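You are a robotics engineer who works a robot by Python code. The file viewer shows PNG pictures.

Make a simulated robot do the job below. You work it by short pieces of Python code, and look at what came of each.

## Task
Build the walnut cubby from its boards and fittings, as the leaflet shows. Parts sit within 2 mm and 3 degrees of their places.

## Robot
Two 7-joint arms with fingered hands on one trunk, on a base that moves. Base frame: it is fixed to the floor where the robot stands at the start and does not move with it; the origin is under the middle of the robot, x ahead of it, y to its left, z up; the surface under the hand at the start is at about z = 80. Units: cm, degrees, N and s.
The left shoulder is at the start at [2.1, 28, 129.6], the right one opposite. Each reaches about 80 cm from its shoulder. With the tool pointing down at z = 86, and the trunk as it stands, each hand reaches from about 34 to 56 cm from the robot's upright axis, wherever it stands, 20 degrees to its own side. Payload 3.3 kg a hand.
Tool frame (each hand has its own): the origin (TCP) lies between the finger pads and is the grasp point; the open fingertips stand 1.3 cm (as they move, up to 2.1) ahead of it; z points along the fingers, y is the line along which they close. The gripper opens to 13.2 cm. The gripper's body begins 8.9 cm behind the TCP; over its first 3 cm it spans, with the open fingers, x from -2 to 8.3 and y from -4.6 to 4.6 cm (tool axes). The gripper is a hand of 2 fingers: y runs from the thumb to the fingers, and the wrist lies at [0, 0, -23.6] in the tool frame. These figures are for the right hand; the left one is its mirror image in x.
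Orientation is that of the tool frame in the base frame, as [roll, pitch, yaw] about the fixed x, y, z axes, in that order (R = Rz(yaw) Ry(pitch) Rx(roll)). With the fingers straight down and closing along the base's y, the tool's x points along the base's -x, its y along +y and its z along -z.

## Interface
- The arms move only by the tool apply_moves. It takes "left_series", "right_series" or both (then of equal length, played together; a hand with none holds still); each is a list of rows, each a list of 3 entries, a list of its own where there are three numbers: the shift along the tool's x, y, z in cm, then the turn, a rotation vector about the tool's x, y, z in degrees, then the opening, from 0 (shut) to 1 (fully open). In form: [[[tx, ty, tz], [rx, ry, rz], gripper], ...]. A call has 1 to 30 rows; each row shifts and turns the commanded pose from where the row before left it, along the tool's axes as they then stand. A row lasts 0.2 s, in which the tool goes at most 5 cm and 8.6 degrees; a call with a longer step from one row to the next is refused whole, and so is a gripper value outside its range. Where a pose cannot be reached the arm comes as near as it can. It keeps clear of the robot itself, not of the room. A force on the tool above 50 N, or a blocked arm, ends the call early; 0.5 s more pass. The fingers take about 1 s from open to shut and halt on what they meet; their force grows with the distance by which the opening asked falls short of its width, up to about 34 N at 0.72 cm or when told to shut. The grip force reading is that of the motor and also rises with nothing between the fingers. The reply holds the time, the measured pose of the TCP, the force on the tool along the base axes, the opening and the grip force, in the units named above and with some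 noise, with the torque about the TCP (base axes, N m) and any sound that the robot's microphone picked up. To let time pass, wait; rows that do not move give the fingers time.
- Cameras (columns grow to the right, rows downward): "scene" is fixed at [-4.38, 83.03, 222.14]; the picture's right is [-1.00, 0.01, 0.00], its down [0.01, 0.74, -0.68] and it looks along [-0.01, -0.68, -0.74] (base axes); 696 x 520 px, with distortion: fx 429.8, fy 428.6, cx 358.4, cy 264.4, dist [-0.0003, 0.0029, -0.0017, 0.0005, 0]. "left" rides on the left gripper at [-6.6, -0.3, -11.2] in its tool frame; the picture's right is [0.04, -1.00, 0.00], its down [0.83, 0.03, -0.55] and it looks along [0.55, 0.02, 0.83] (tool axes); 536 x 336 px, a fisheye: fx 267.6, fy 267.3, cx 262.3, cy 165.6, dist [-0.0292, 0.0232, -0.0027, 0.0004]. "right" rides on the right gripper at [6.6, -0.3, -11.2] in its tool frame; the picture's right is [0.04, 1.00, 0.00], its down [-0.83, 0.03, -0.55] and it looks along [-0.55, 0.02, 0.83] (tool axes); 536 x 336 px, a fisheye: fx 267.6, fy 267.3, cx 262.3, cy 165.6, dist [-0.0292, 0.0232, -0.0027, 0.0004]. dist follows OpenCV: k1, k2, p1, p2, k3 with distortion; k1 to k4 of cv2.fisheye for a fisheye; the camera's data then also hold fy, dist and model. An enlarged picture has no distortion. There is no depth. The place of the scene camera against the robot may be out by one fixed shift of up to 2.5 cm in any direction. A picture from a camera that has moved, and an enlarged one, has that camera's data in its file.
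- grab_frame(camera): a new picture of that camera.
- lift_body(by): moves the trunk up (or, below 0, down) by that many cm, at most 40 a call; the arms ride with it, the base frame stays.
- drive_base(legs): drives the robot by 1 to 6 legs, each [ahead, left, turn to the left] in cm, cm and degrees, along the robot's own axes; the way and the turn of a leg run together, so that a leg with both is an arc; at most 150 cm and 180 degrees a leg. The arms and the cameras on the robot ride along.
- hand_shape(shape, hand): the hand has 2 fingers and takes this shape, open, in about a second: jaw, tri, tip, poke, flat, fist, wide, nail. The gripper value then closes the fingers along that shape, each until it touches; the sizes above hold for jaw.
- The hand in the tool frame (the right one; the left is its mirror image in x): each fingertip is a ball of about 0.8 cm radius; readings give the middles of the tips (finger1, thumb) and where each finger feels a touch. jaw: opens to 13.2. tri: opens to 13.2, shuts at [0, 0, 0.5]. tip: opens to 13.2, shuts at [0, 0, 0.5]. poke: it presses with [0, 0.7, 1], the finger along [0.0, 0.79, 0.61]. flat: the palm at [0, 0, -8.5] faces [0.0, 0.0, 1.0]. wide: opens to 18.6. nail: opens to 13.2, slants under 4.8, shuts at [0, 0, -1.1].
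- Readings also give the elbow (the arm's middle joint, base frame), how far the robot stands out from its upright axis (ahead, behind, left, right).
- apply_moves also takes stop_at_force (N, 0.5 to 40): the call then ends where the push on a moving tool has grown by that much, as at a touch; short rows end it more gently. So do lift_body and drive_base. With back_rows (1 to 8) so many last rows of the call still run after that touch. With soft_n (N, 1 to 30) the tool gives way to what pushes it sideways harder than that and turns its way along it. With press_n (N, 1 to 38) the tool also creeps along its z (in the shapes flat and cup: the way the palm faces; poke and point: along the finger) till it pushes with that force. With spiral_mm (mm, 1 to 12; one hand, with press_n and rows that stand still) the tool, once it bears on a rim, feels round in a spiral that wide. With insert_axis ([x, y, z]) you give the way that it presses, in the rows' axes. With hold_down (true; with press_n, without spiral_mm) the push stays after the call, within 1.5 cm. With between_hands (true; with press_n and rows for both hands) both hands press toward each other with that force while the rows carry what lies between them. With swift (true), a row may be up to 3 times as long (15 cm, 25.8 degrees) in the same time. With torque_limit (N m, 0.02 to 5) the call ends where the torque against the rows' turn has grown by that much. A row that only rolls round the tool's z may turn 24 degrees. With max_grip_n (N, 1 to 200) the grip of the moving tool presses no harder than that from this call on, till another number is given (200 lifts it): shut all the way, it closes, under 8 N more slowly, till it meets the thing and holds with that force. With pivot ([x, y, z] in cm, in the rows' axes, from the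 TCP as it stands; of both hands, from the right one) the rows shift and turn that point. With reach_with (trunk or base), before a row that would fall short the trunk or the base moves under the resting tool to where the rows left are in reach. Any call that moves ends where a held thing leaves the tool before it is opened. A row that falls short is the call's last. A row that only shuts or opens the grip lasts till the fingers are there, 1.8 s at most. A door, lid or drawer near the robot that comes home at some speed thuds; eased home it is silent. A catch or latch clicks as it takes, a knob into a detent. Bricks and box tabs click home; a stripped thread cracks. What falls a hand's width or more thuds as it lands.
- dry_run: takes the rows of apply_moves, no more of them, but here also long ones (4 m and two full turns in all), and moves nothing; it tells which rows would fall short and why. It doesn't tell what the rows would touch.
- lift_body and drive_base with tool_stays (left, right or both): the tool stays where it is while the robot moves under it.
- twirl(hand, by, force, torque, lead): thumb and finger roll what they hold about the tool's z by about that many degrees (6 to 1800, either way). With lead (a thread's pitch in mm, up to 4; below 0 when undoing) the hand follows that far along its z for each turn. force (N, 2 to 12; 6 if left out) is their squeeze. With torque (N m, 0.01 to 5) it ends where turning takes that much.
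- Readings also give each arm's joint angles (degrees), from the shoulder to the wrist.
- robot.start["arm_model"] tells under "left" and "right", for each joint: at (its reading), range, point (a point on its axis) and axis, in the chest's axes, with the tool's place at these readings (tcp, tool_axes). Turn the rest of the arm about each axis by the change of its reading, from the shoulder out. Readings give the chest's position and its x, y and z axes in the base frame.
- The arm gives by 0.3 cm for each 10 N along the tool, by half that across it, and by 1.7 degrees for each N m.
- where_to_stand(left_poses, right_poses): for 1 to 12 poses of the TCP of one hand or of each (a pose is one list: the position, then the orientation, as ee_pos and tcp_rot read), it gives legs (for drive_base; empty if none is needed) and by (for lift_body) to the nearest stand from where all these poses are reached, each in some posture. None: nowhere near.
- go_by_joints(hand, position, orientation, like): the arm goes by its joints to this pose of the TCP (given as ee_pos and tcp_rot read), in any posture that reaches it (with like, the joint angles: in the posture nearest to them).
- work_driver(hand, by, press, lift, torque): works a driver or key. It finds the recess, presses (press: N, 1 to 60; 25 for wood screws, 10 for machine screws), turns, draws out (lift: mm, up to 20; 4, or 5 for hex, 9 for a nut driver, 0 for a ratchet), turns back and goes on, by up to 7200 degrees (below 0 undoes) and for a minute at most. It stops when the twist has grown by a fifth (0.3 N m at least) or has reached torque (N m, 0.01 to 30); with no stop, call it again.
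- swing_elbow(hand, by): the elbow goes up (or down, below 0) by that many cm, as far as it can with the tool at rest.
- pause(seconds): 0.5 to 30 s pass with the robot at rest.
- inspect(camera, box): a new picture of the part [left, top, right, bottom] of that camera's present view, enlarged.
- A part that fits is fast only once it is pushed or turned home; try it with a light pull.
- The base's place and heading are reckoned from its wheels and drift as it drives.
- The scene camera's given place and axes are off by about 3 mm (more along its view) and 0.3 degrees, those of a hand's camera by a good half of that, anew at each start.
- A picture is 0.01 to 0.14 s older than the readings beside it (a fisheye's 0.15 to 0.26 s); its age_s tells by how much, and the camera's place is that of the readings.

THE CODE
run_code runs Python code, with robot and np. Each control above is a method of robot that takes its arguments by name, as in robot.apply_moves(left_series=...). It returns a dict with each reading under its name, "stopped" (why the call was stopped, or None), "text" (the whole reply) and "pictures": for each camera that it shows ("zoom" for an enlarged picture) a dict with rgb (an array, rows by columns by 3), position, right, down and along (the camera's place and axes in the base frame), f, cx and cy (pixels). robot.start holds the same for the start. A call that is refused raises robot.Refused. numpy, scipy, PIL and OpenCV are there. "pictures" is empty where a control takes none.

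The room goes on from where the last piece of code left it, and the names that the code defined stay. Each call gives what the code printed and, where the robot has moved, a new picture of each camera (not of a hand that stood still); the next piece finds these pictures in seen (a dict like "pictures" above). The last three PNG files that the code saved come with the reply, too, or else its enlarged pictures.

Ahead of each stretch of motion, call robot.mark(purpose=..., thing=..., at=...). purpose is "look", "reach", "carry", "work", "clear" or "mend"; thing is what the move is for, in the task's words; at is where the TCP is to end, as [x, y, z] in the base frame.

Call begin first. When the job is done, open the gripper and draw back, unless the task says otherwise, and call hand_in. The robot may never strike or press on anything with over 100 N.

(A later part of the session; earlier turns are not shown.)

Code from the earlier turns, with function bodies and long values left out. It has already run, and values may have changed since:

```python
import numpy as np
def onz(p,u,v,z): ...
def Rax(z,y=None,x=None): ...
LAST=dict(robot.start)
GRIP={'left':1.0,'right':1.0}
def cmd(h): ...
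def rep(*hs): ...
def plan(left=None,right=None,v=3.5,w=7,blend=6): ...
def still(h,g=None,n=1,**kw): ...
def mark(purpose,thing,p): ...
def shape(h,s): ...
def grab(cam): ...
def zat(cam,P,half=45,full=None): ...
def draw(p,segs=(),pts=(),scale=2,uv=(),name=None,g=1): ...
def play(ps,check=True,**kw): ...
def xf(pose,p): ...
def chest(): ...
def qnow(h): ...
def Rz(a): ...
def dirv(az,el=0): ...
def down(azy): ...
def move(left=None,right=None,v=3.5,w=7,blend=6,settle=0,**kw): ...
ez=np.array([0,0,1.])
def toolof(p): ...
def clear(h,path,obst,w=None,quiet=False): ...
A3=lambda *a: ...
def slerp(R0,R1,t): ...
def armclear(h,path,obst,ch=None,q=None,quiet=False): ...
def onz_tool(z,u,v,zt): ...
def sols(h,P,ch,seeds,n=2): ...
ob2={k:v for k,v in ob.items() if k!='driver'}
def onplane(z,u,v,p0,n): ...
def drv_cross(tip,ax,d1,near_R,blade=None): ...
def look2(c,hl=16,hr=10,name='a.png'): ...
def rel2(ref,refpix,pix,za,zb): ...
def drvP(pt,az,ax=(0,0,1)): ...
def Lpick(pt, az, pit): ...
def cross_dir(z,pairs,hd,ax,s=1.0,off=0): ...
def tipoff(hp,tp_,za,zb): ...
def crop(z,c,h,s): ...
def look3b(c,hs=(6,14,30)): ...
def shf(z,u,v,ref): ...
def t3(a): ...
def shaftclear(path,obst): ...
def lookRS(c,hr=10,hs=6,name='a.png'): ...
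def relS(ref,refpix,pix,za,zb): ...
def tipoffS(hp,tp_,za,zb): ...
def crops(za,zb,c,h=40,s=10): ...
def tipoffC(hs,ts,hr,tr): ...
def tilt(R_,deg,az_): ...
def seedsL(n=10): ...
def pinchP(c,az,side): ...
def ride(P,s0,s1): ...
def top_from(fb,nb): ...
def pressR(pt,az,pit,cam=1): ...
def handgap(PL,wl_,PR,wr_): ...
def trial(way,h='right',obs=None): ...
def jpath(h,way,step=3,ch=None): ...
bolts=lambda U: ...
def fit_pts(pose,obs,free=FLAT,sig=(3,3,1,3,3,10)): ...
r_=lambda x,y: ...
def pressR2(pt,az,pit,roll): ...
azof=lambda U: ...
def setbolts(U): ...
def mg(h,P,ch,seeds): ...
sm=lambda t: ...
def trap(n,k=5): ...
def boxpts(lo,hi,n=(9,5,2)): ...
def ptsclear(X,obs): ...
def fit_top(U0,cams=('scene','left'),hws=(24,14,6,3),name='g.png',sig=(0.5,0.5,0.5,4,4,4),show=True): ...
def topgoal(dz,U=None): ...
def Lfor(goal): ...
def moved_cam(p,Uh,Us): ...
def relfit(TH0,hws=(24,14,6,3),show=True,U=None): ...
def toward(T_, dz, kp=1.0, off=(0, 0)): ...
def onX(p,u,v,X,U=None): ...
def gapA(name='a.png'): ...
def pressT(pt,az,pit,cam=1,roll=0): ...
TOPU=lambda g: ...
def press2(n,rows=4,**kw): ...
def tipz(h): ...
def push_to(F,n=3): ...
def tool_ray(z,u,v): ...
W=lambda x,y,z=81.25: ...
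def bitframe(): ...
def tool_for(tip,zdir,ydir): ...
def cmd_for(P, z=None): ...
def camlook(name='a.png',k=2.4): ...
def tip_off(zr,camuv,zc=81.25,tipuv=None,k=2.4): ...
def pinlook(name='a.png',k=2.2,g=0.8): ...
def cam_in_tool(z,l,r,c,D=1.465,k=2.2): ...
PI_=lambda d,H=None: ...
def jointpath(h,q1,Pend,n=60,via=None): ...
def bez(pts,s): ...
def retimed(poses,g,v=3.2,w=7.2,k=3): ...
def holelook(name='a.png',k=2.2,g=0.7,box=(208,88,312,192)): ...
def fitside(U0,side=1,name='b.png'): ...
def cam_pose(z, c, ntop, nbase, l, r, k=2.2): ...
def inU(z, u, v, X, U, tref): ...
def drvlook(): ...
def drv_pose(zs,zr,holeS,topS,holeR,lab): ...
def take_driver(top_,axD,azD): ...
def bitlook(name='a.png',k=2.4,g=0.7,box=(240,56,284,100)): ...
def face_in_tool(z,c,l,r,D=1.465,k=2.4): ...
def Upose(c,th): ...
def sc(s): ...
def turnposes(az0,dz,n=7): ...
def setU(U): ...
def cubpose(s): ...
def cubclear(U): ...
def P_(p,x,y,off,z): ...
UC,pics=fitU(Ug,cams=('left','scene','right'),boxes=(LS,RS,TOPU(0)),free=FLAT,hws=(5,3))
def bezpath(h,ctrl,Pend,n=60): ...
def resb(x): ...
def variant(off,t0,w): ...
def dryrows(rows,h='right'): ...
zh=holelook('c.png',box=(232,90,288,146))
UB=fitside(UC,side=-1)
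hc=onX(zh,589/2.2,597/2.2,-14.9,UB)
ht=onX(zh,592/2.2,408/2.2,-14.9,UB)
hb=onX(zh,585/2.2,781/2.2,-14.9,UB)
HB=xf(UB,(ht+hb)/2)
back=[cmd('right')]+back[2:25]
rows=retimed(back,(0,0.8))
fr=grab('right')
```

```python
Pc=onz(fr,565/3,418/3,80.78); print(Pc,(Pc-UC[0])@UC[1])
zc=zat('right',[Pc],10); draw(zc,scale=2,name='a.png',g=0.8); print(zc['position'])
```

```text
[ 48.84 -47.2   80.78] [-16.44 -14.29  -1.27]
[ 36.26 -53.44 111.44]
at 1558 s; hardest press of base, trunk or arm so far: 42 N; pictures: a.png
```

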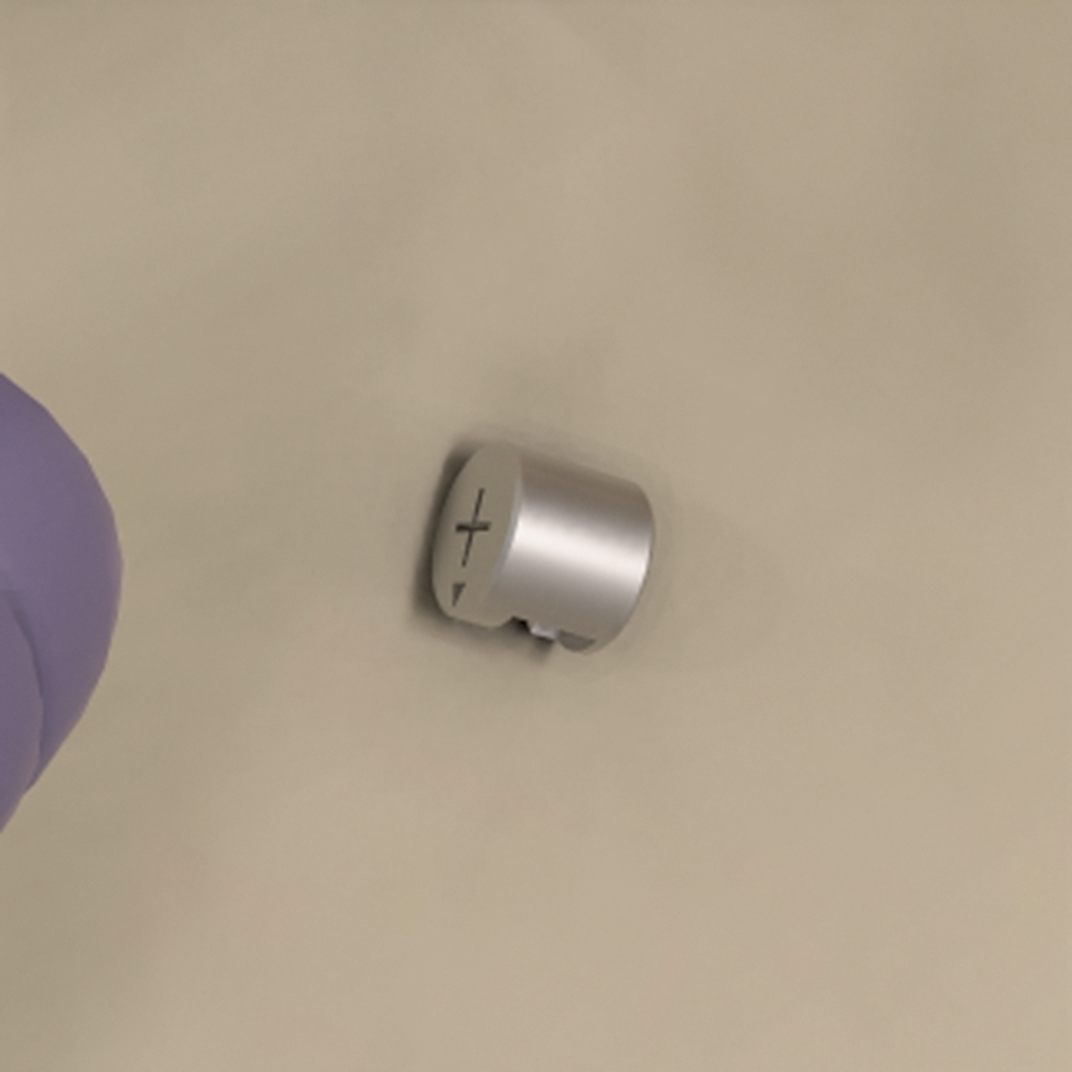

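```python
def camfit(z,face,pts,k=2):
    pass
fc=onz(zc,473/2,528/2,80.785); l_=onz(zc,482/2,490/2,80.785); r_=onz(zc,465/2,566/2,80.785); ar=onz(zc,455/2,606/2,80.785)
top_f=onz(zc,510/2,540/2,81.51); top_b=onz(zc,648/2,578/2,81.51)
e1,e2=onz(zc,500/2,443/2,80.785),onz(zc,628/2,478/2,80.785)
print(fc,r_-l_,np.linalg.norm(r_-l_),ar-fc,top_f,top_b,top_b-top_f,e2-e1)
axc=(e2-e1)/np.linalg.norm(e2-e1); AZX=np.degrees(np.arctan2(axc[1],axc[0])); print(AZX,np.degrees(np.arctan2(*(r_-l_)[[1,0]])))
Rl1=down(AZX+90); P1=(A3(*(fc+axc*0.35)[:2],81.4),Rl1)
print(P1[0]); clear('right',[P1+(0.22,)],ob2)
s1=sols('right',P1,chest(),[[90,40,-110,90,-60,10,40],list(qnow('right'))],2); print(s1); armclear('right',[P1],ob2,None,s1[0][0])
```

```text
[ 48.24 -47.34  80.78] [ 0.1  -0.62  0.  ] 0.6249744608249325 [ 0.1  -0.63  0.  ] [ 48.27 -47.45  81.51] [ 49.45 -47.24  81.51] [1.17 0.2  0.  ] [1.1  0.21 0.  ]
10.725798663474702 -80.80593245691088
[ 48.59 -47.28  81.4 ]
right {'table': (0.0, 0, [0.0, 2.3, 0.5]), 'bot': (3.1, 0, [0.0, 3.8, -2.5]), 'B': (2.2, 0, [0.0, 4.6, -4.5]), 'top': (1.3, 0, [0.0, 0.0, -19.0]), 'rack': (4.0, 0, [0.0, -4.6, -4.5])}
[([71, 46, -114, 87, -52, -12, 39], 32, 23)]
right arm {'B': (2.9, 0), 'top': (1.7, 0)}
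at 1558 s; hardest press of base, trunk or arm so far: 42 N; pictures: none, as the robot has not moved
```

```python
Rl1=Rax(A3(0,0,-1)-axc*0.04+A3(0,0.02,0),y=dirv(AZX+90)); cpt=A3(*(fc+axc*0.33)[:2],80.9)
P1=(cpt-Rl1[:,2]*0.5,Rl1); PA=(P1[0]+ez*2.3,Rl1)
p,R=cmd('right'); GRIP['right']=1.0
way=[(A3(48.5,-51,97.5),slerp(R,Rl1,0.65),0.45),(A3(49.2,-48.6,89),Rl1,0.24),PA+(0.22,)]
print(trial(way)); ps=plan(right=way,blend=3)['right']; clear('right',ps,ob2); armclear('right',ps,ob2)
```

```text
(15, 'every row is in reach', {'table': (2.3, 14), 'B': (2.4, 14), 'top': (1.9, 14)})
right {'table': (2.3, 14, [0.0, -2.3, 0.5]), 'bot': (4.0, 14, [0.0, 3.3, -1.5]), 'B': (2.4, 14, [0.0, 4.6, -4.5]), 'top': (1.9, 14, [0.0, 0.0, -16.0]), 'rack': (3.7, 13, [0.0, -4.6, -4.5])}
right arm {'B': (3.7, 14), 'top': (2.4, 14)}
at 1558 s; hardest press of base, trunk or arm so far: 42 N; pictures: scene
```

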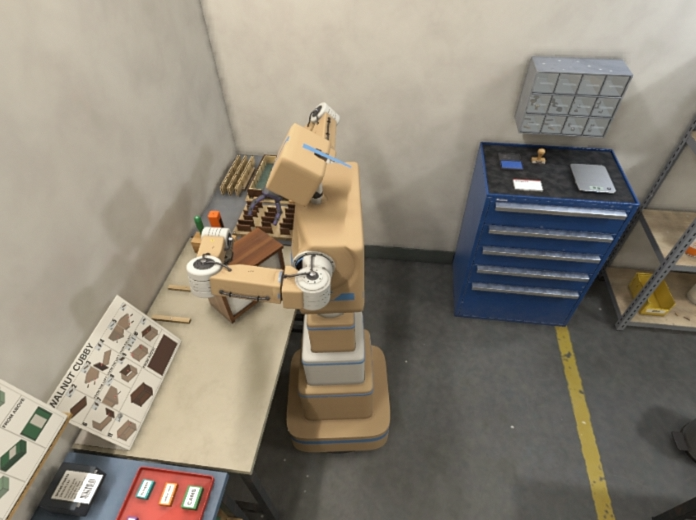

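```python
mark('mend','cam lock',P1[0]); r=shape('right','tip')
r=move(right=way,v=2.6,blend=3,settle=2); rep('right'); print(LAST['right_fingertips'])
z=holelook(box=(208,78,312,182))
```

```text
>> hardest press of base, trunk or arm so far: 42 N
>> hardest press of base, trunk or arm so far: 42 N
R p [ 48.64 -47.35  83.74] z [-0.042, 0.015, -0.999] y [-0.179, 0.984, 0.023] | lag [ 0.05 -0.06  0.04] [ 0.1  0.2 -0.3] | F [-0.8 -0.4  0.8] M [ 0.05 -0.02  0.02] open 2.78 grip 0.1 q [ 61  49 -90  88 -67 -15  33]
t 1563.0 stand [  9.68 -17.07   8.98 133.03] stopped None
[[0.03, 2.19, 0.53], [0.0, -2.29, 0.5]]
at 1563 s; hardest press of base, trunk or arm so far: 42 N; pictures: scene, right, a.png
```

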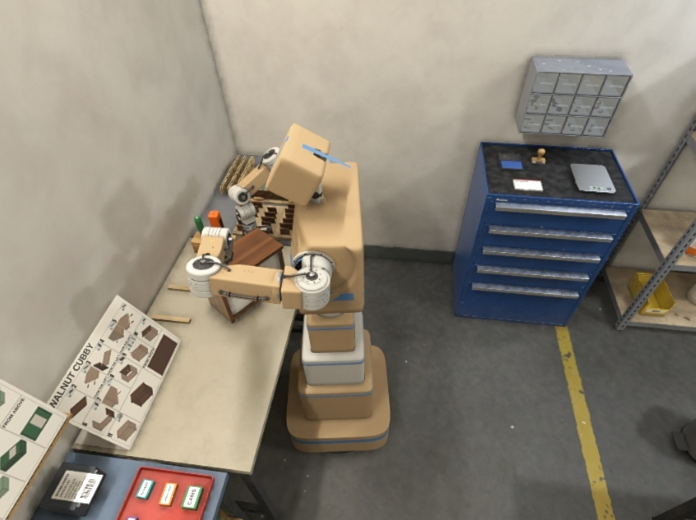

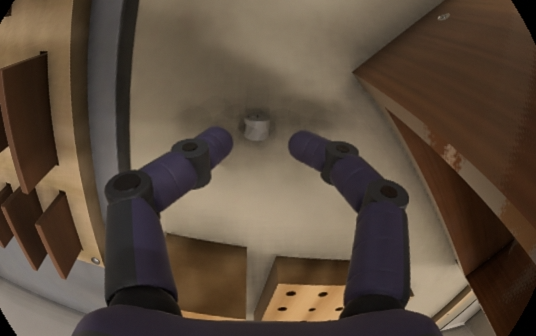

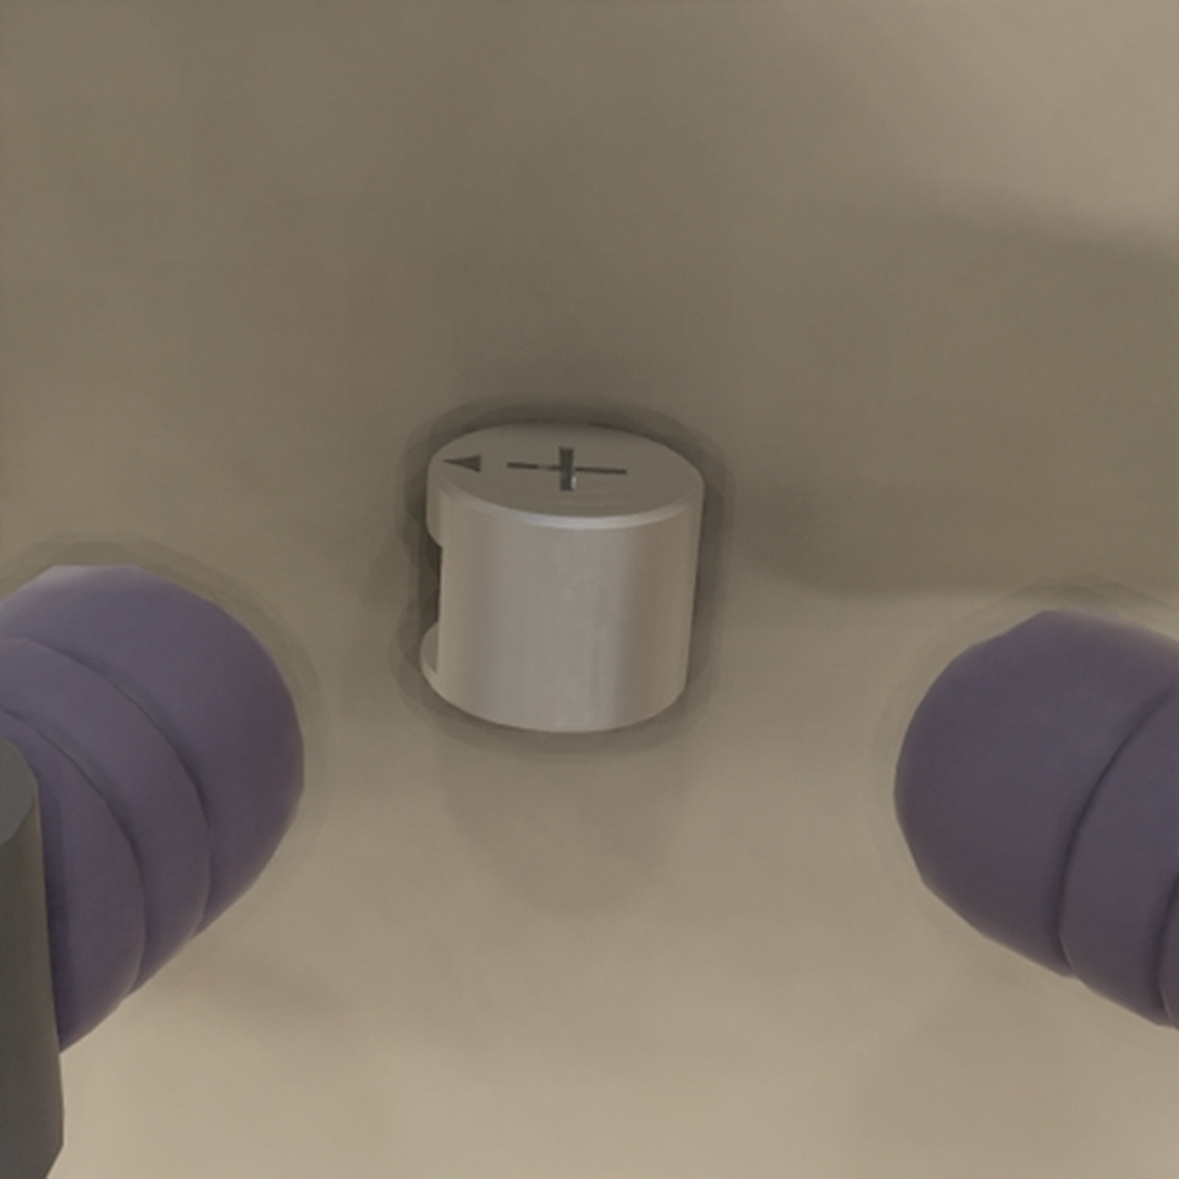

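```python
ct=cam_in_tool(z,(427,464),(704,474),(567,468)); T_=toolof(z); print(ct,xf(T_,ct),onz(z,567/2.2,468/2.2,80.785),T_[0])
e=onz_tool(z,686/2.2,675/2.2,ct[2])-onz_tool(z,703/2.2,485/2.2,ct[2]); print(e,np.degrees(np.arctan2(e[1],-e[0])))
print('finger mid',onz_tool(z,599/2.2,775/2.2,0.5))
```

```text
[ 0.51 -0.26  2.81] [ 48.14 -47.5   80.81] [ 48.15 -47.5   80.78] [ 48.71 -47.19  83.6 ]
[-1.13 -0.03  0.  ] -1.6464337249120322
finger mid [-0.04 -0.07  0.5 ]
at 1563 s; hardest press of base, trunk or arm so far: 42 N; pictures: none, as the robot has not moved
```

```python
p,R=cmd('right'); R2=R@Rz(1.5); d=R@A3(0.2,-0.17,2.2)
r=move(right=[(p+A3(d[0],d[1],d[2]*0.45),R2),(p+d,R2)],v=0.45,blend=0.6,settle=2,stop_at_force=1.8); rep('right'); print(LAST['right_fingertips'],LAST.get('right_touch'))
z=holelook(box=(218,98,302,182))
```

```text
>> hardest press of base, trunk or arm so far: 42 N
R p [ 48.47 -47.38  81.49] z [-0.041, 0.016, -0.999] y [-0.154, 0.988, 0.023] | lag [ 0.14  0.09 -0.02] [ 0.2  0.1 -0.4] | F [ 0.  -0.9  1.6] M [-0.01 -0.    0.01] open 2.95 grip 0.1 q [ 58  48 -91  84 -64 -16  32]
t 1565.0 stand [  9.68 -17.07   8.98 133.03] stopped None
[[-0.06, 2.3, 0.5], [0.0, -2.29, 0.5]] [None, [-0.5, -2.64, 1.55]]
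at 1565 s; hardest press of base, trunk or arm so far: 42 N; pictures: scene, right, a.png
```

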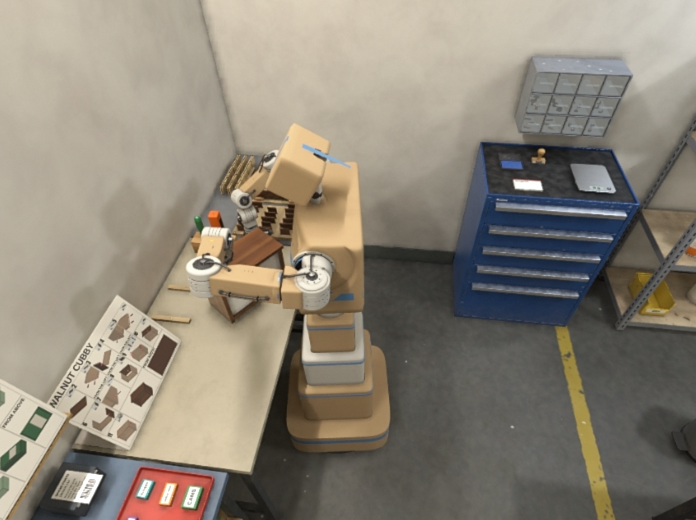

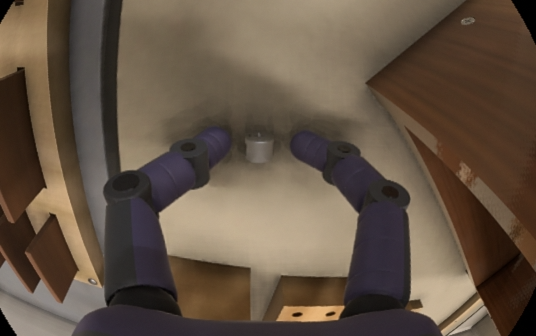

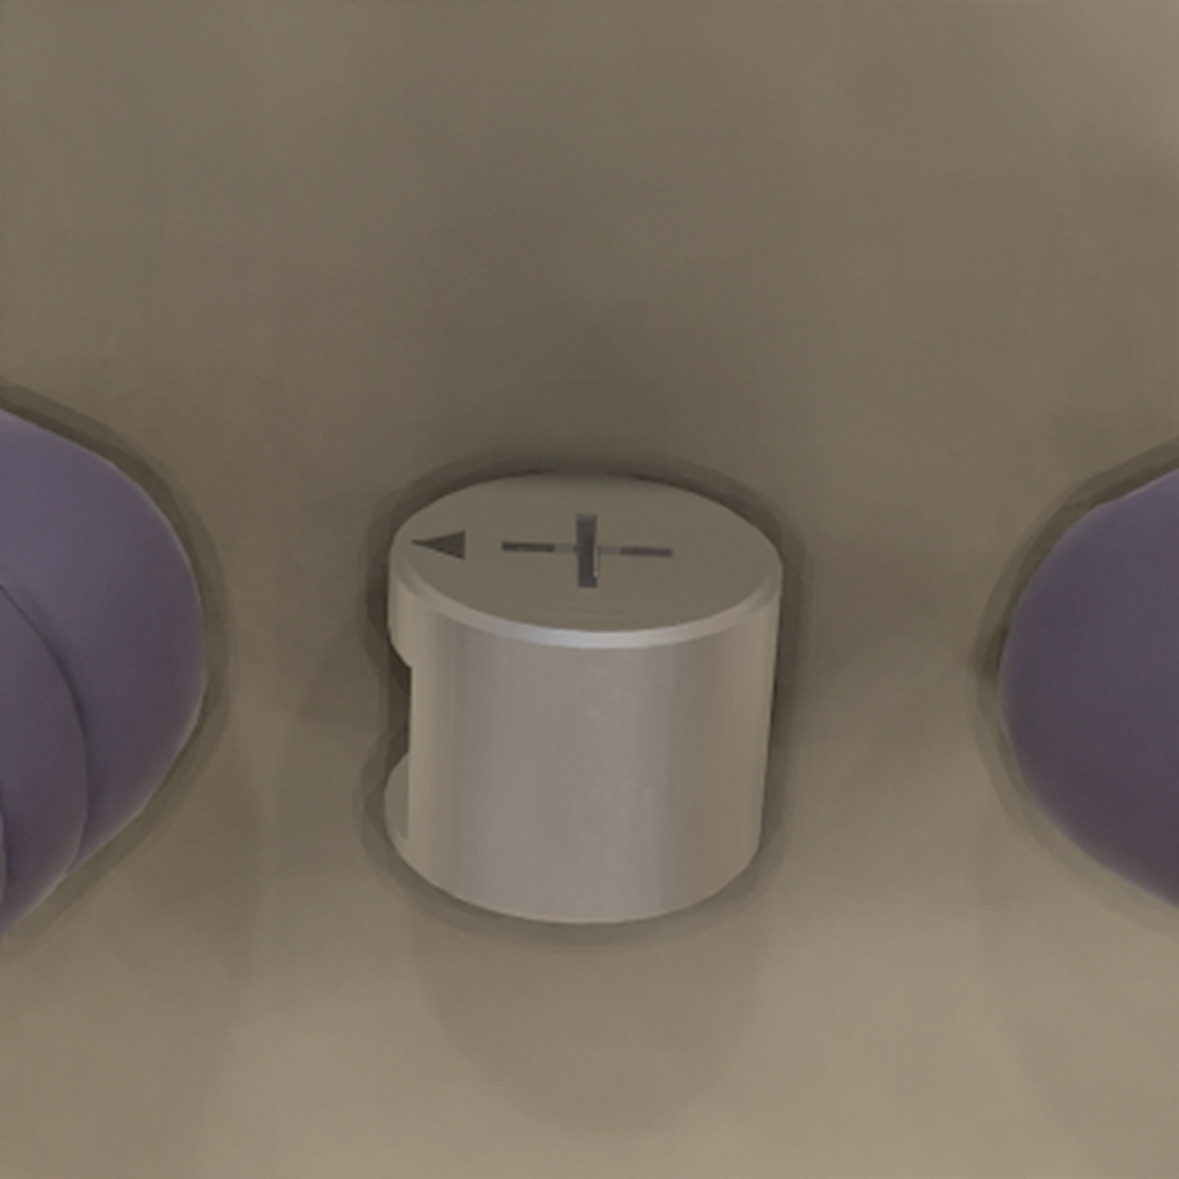

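```python
ct=cam_in_tool(z,(389,550),(782,566),(587,550)); print(ct)
r=still('right',0,2,max_grip_n=4); rep('right'); print(LAST['right_fingertips'],LAST.get('right_touch'))
z=holelook(box=(218,98,302,182))
```

```text
[ 0.36 -0.14  0.7 ]
>> hardest press of base, trunk or arm so far: 42 N
R p [ 48.47 -47.37  81.47] z [-0.037, 0.019, -0.999] y [-0.154, 0.988, 0.024] | lag [ 0.14  0.1  -0.04] [ 0.4 -0.2 -0.4] | F [-0.2  0.2  1. ] M [ 0.01 -0.04  0.  ] open 0.97 grip 4.0 q [ 58  48 -91  84 -64 -16  32]
t 1566.5 stand [  9.68 -17.07   8.98 133.02] stopped None
[[0.04, 1.39, 0.52], [0.0, -1.22, 0.49]] [[-0.03, 0.81, 0.73], [0.0, -0.52, 0.74]]
at 1567 s; hardest press of base, trunk or arm so far: 42 N; pictures: scene, right, a.png
```

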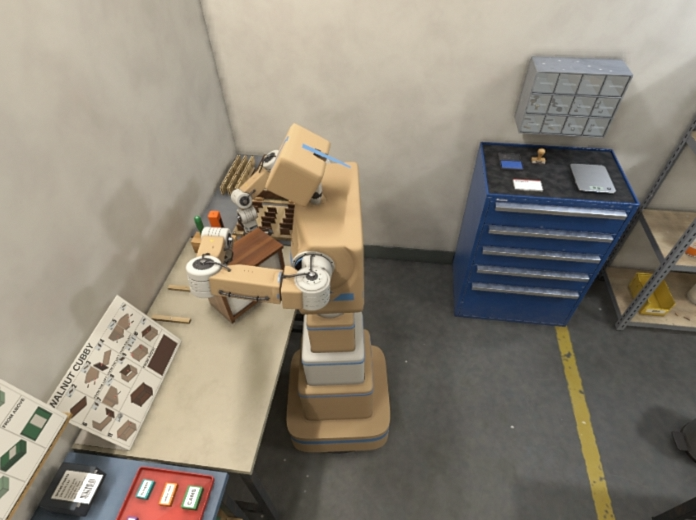

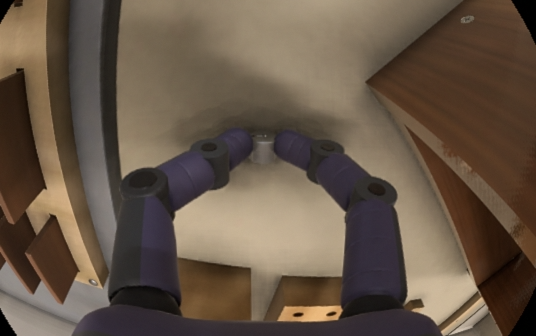

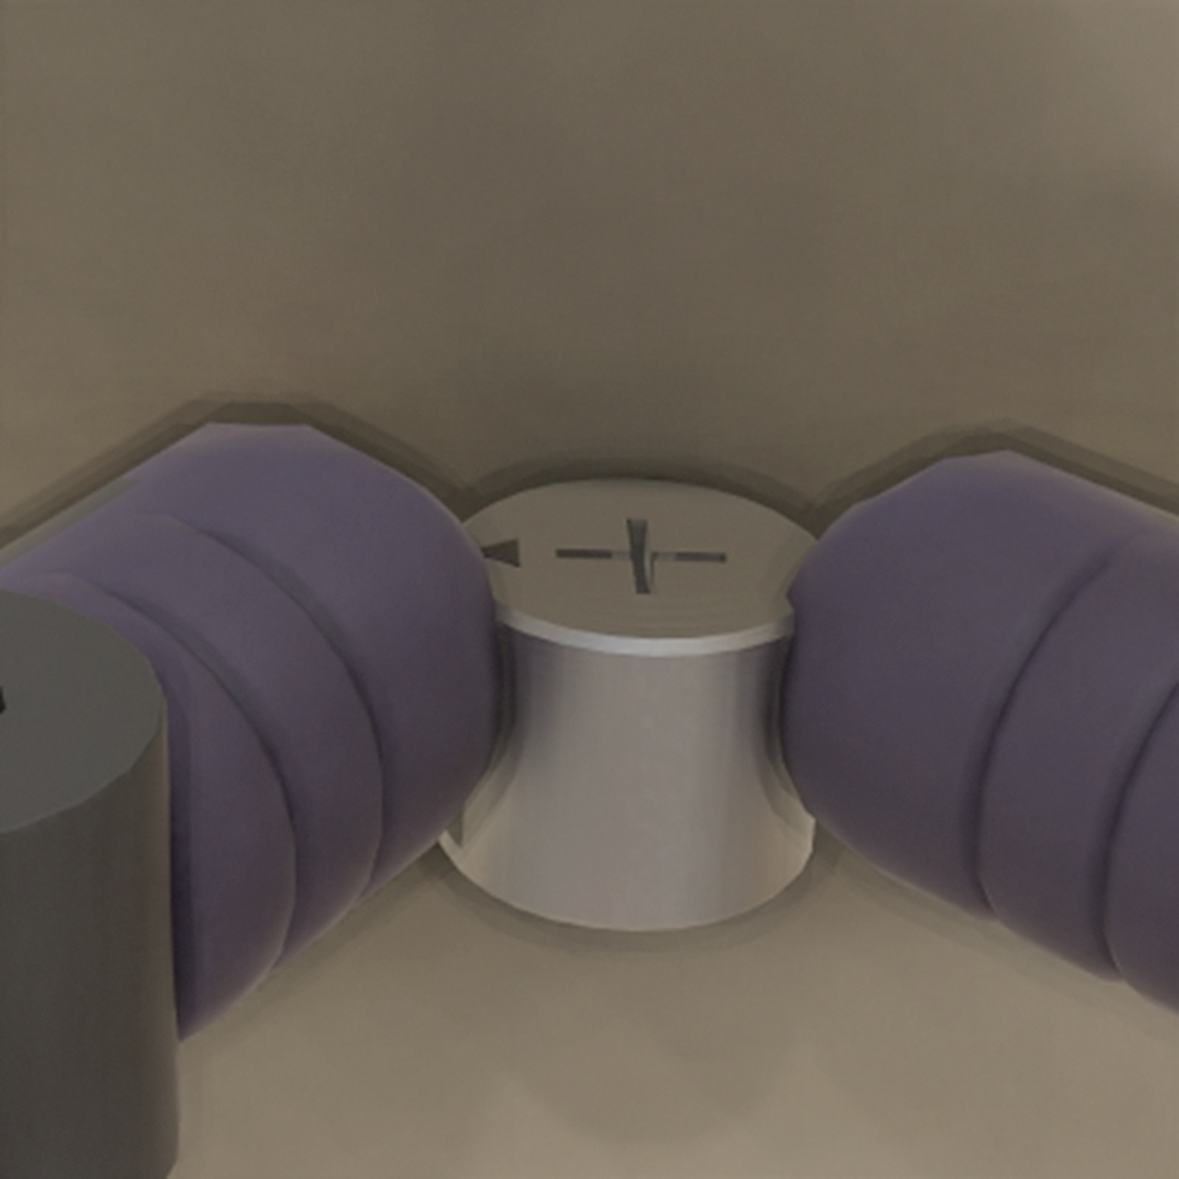

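```python
p,R=cmd('right'); z0=z
r=play({'right':[(p+ez*d,R,0) for d in(0.4,1.1,1.8,2.2,2.2)]},check=False); rep('right'); print(LAST['right_fingertips'],LAST.get('right_touch'))
z=holelook(box=(218,98,302,182))
```

```text
>> hardest press of base, trunk or arm so far: 42 N
R p [ 48.35 -47.44  83.69] z [-0.036, 0.017, -0.999] y [-0.154, 0.988, 0.023] | lag [ 0.01  0.02 -0.02] [ 0.3 -0.2 -0.4] | F [ 0.4 -0.5  0.2] M [ 0.01 -0.03  0.01] open 0.91 grip 3.8 q [ 61  50 -90  89 -67 -16  35]
t 1567.7 stand [  9.68 -17.07   8.98 133.03] stopped None
[[0.04, 1.39, 0.52], [0.0, -1.22, 0.49]] [[0.03, 0.85, 0.67], [-0.04, -0.59, 0.68]]
at 1568 s; hardest press of base, trunk or arm so far: 42 N; pictures: scene, right, a.png
```

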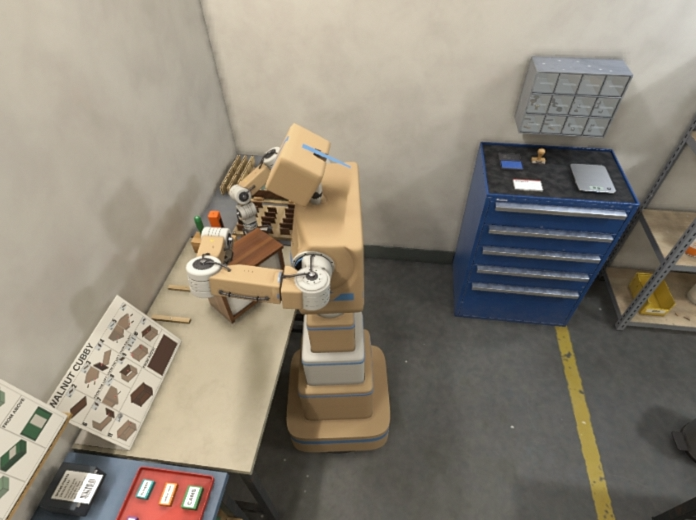

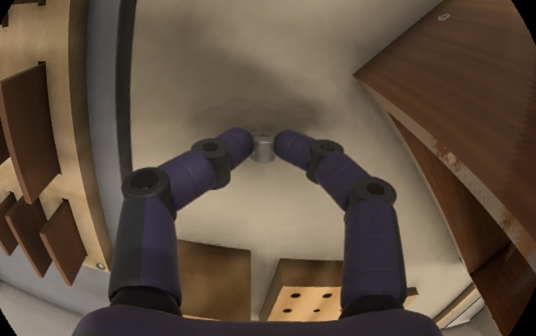

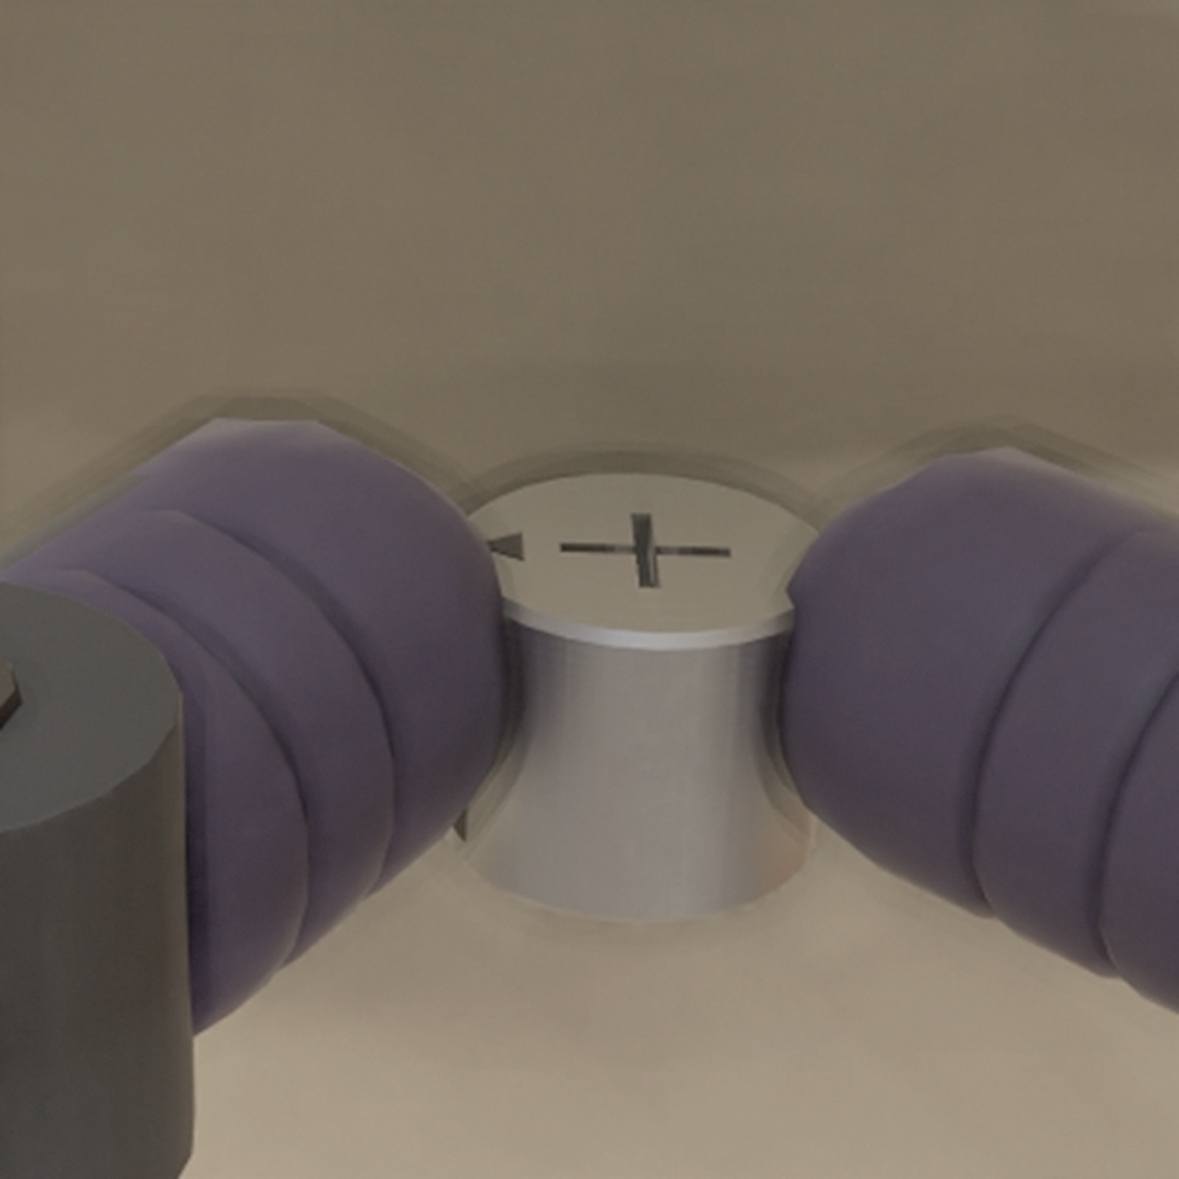

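```python
def Rplace(az,beta): 
    zdir=dirv(az)*np.sin(np.radians(beta))-ez*np.cos(np.radians(beta)); return Rax(zdir,y=dirv(az-90))
CB1=A3(-0.77,0.08,0.8)  # base centre of the cam in the tool
for az,beta,spot in[(30,68,(38,-47.5)),(40,68,(39,-47.5)),(20,68,(39,-47.5)),(30,60,(39,-47.5))]:
    Rq=Rplace(az,beta); Pq=(A3(spot[0],spot[1],80.05+0.73*np.cos(np.radians(beta)))-Rq@CB1,Rq)
    c=clear('right',[Pq+(0.08,)],ob2,quiet=True)
    print(az,beta,Pq[0].round(2),sols('right',Pq,chest(),[[-19,40,-51,70,46,46,137],[20,30,-80,70,20,30,137]],2),{k:v[0] for k,v in c.items() if v[0]<5})
```

```text
30 68 [ 37.57 -47.66  81.34] [([-30, 47, -48, 80, 42, 26, 133], 36, 24)] {'table': 0.2, 'rack': -1.1}
40 68 [ 38.6  -47.73  81.34] [([-25, 51, -48, 76, 34, 34, 133], 39, 27)] {'table': 0.2, 'rack': -3.6}
20 68 [ 38.55 -47.58  81.34] [([-31, 42, -47, 83, 46, 18, 132], 35, 22)] {'table': 0.2, 'rack': 0.7}
30 60 [ 38.69 -47.58  81.48] [([-27, 55, -52, 91, 38, 11, 132], 39, 25)] {'table': 0.3, 'rack': -1.5}
at 1568 s; hardest press of base, trunk or arm so far: 42 N; pictures: none, as the robot has not moved
```

```python
print('rack plate corner',onz(fr,125/3,567/3,82),onz(fr,770/3,762/3,82),'board foot',onz(fr,182/3,656/3,82),onz(fr,135/3,741/3,82))
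az,beta,spot=16,68,(39.5,-47.2)
Rq=Rplace(az,beta); Pq=(A3(spot[0],spot[1],80.05+0.73*np.cos(np.radians(beta)))-Rq@CB1,Rq)
Pq1=(Pq[0]+ez*1.0,Rq); sq=sols('right',Pq1,chest(),[[-19,40,-51,70,46,46,137]],1); print(sq)
q0=qnow('right'); q1=np.array(sq[0][0],float); Pn=cmd('right')
# orientation from the joint path, place along a low straight arc
jp0=bezpath('right',[q0,q1],Pq1)
def lowpath(h=2.0,dv=-1.0):
    out=[]
    for i,x in enumerate(jp0):
        t=i/60; e=np.sin(np.pi*t); s_=t*t*(3-2*t); out.append((Pn[0]*(1-t)+Pq1[0]*t+A3(0,dv,h)*e,x[1]))
    return out
for x in jp0[::10]: print(x[0].round(1),x[1][:,2].round(2),x[1][:,0].round(2))
rr=retimed(lowpath(),0,w=7.8); print(len(rr)); clear('right',rr,ob2,w=1.0); armclear('right',rr,ob2); print(dryrows(rr))
```

```text
rack plate corner [ 34.19 -58.69  82.  ] [ 64.88 -59.01  82.  ] board foot [ 37.1  -60.94  82.  ] [ 36.07 -64.55  82.  ]
[([-32, 41, -46, 88, 48, 13, 130], 34, 21)]
[ 48.3 -47.5  83.7] [-0.04  0.01 -1.  ] [-0.99 -0.16  0.04]
[ 45.3 -37.8  79.4] [-0.02  0.33 -0.94] [-0.96  0.24  0.1 ]
[ 43.6 -31.   78.1] [ 0.09  0.58 -0.81] [-0.75  0.58  0.33]
[ 43.3 -28.4  78.3] [ 0.28  0.69 -0.66] [-0.38  0.71  0.59]
[ 43.5 -30.7  78.9] [ 0.52  0.67 -0.54] [0.01 0.62 0.78]
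[ 42.5 -37.5  80. ] [ 0.74  0.5  -0.45] [0.28 0.38 0.88]
[ 39.  -47.2  82.3] [ 0.89  0.26 -0.37] [0.36 0.1  0.93]
25
right {'table': (1.2, 24, [0.0, 1.3, 0.5]), 'bot': (4.7, 0, [0.0, 2.6, -1.5]), 'B': (2.7, 0, [0.0, 4.2, -4.5]), 'top': (2.1, 0, [0.0, 0.0, -16.0]), 'rack': (-2.3, 20, [0.0, 0.0, -16.0])}
right arm {'table': (5.4, 24), 'B': (4.0, 0), 'top': (2.6, 0), 'rack': (-1.2, 20)}
every row is in reach
at 1568 s; hardest press of base, trunk or arm so far: 42 N; pictures: scene
```

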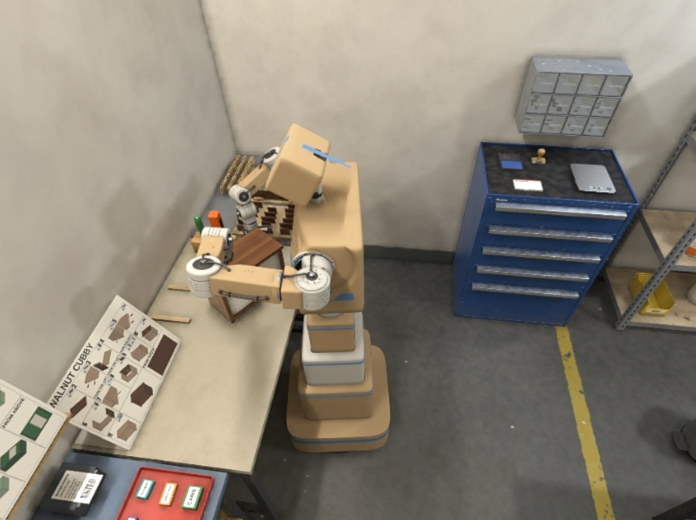

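```python
I3=(np.zeros(3),np.eye(3)); ob2['rack']=(I3,([35.3,-95,70],[66,-60.3,88])); ob2['plate']=(I3,([33.5,-95,70],[66,-58.3,82.3])); ob2['table2']=(I3,([30,-120,70],[85,-56,80.3]))
rr=retimed(lowpath(3.2,-0.3),0,w=7.8); c=clear('right',rr,ob2,w=1.0); c2=armclear('right',rr,ob2); tx=dryrows(rr); print(len(rr),tx)
if min(v[0] for k,v in c.items() if k not in('table','table2'))>1.5 and min(v[0] for v in c2.values())>1.5 and 'every' in tx:
    mark('mend','cam lock',Pq[0]); r=play({'right':rr+[rr[-1]]}); rep('right'); print(LAST['right_fingertips'],LAST.get('right_touch'))
    z=holelook(box=(218,98,302,182))
```

```text
right {'table': (1.2, 24, [0.0, 1.3, 0.5]), 'bot': (4.7, 0, [0.0, 2.6, -1.5]), 'B': (2.7, 0, [0.0, 4.2, -4.5]), 'top': (2.0, 0, [0.0, 0.0, -16.0]), 'rack': (1.7, 16, [-3.0, -0.3, -13.5]), 'plate': (5.0, 24, [0.0, 4.0, -6.2]), 'table2': (4.0, 24, [0.0, 4.2, -4.5])}
right arm {'table': (5.4, 24), 'B': (4.0, 0), 'top': (2.6, 0), 'rack': (3.7, 17), 'plate': (7.9, 19), 'table2': (7.8, 22)}
25 every row is in reach
>> hardest press of base, trunk or arm so far: 42 N
R p [ 39.2  -47.04  82.26] z [0.89, 0.259, -0.375] y [0.278, -0.96, -0.002] | lag [ 0.16  0.21 -0.08] [0.1 0.  0.2] | F [ 0.1  0.5 -0.1] M [-0.02  0.01  0.01] open 0.78 grip 4.2 q [-22  46 -66  86  62   7 136]
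t 1573.6 stand [  9.68 -17.07   8.98 132.98] stopped None
[[0.01, 1.31, 0.49], [0.0, -1.22, 0.49]] [[0.03, 0.63, 0.71], [0.05, -0.52, 0.66]]
at 1574 s; hardest press of base, trunk or arm so far: 42 N; pictures: scene, right, a.png
```

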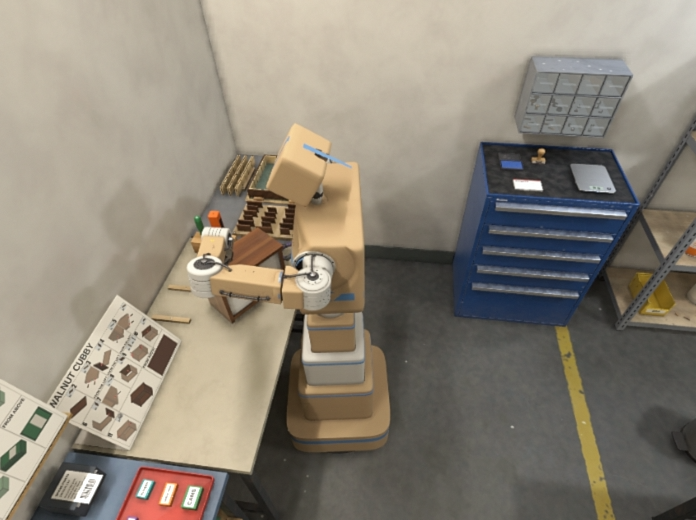

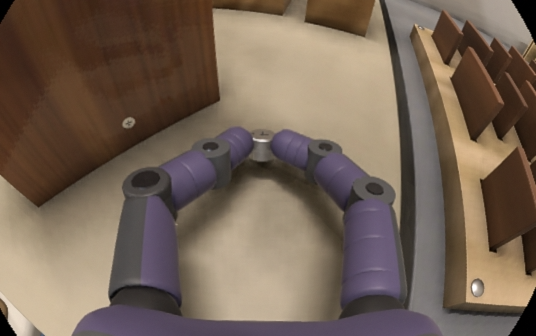

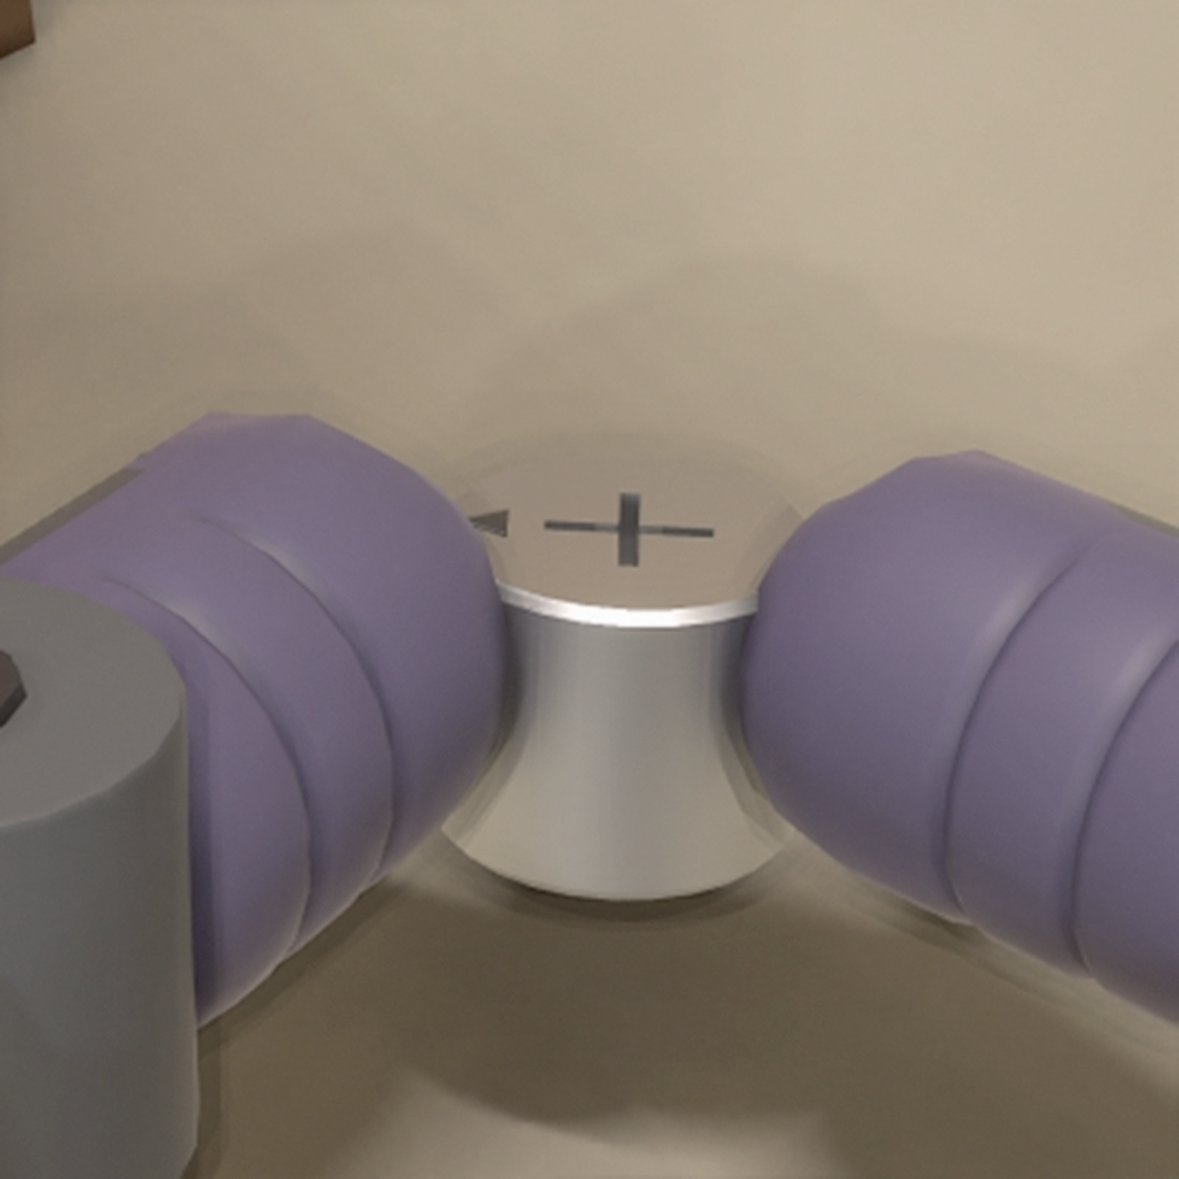

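```python
p,R=cmd('right')
r=move(right=[(p-ez*1.15,R)],v=0.3,stop_at_force=1.2); rep('right'); print(LAST['right_fingertips'],LAST.get('right_touch'))
z=holelook('b.png',box=(218,98,302,182))
p,R=cmd('right'); r=play({'right':[(p,R,0.12),(p,R,0.17),(p,R,0.22),(p,R,0.22)]},check=False); rep('right')
z=holelook(box=(218,98,302,182))
```

```text
>> hardest press of base, trunk or arm so far: 42 N
>> stopped in row 6 (right hand): the force on the tool changed by as much as was asked; the commanded pose now lies on the row's line, as far along as the tool got
R p [ 39.13 -47.15  81.47] z [0.89, 0.259, -0.375] y [0.278, -0.96, -0.002] | lag [0. 0. 0.] [0. 0. 0.] | F [-0.8 -0.5  0.9] M [-0.01  0.02 -0.02] open 0.78 grip 4.0 q [-22  44 -66  83  61   8 137]
t 1575.4 stand [  9.68 -17.07   8.98 132.98] stopped stopped in row 6 (right hand): the force on the tool changed by as much as was asked; the commanded pose now lies on the row's line, as far along as the tool got
[[0.01, 1.31, 0.49], [0.0, -1.22, 0.49]] [[0.04, 0.75, 0.71], [-0.07, -0.46, 0.64]]
>> hardest press of base, trunk or arm so far: 42 N
R p [ 39.21 -47.29  81.46] z [0.89, 0.259, -0.375] y [0.278, -0.96, -0.002] | lag [ 0.08 -0.14 -0.01] [-0.  0.  0.] | F [-0.3 -0.   0.4] M [0.02 0.01 0.02] open 2.8 grip 0.0 q [-21  44 -66  83  61   8 138]
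t 1577.1 stand [  9.68 -17.07   8.98 132.98] stopped None
at 1577 s; hardest press of base, trunk or arm so far: 42 N; pictures: scene, right, b.png, a.png
```

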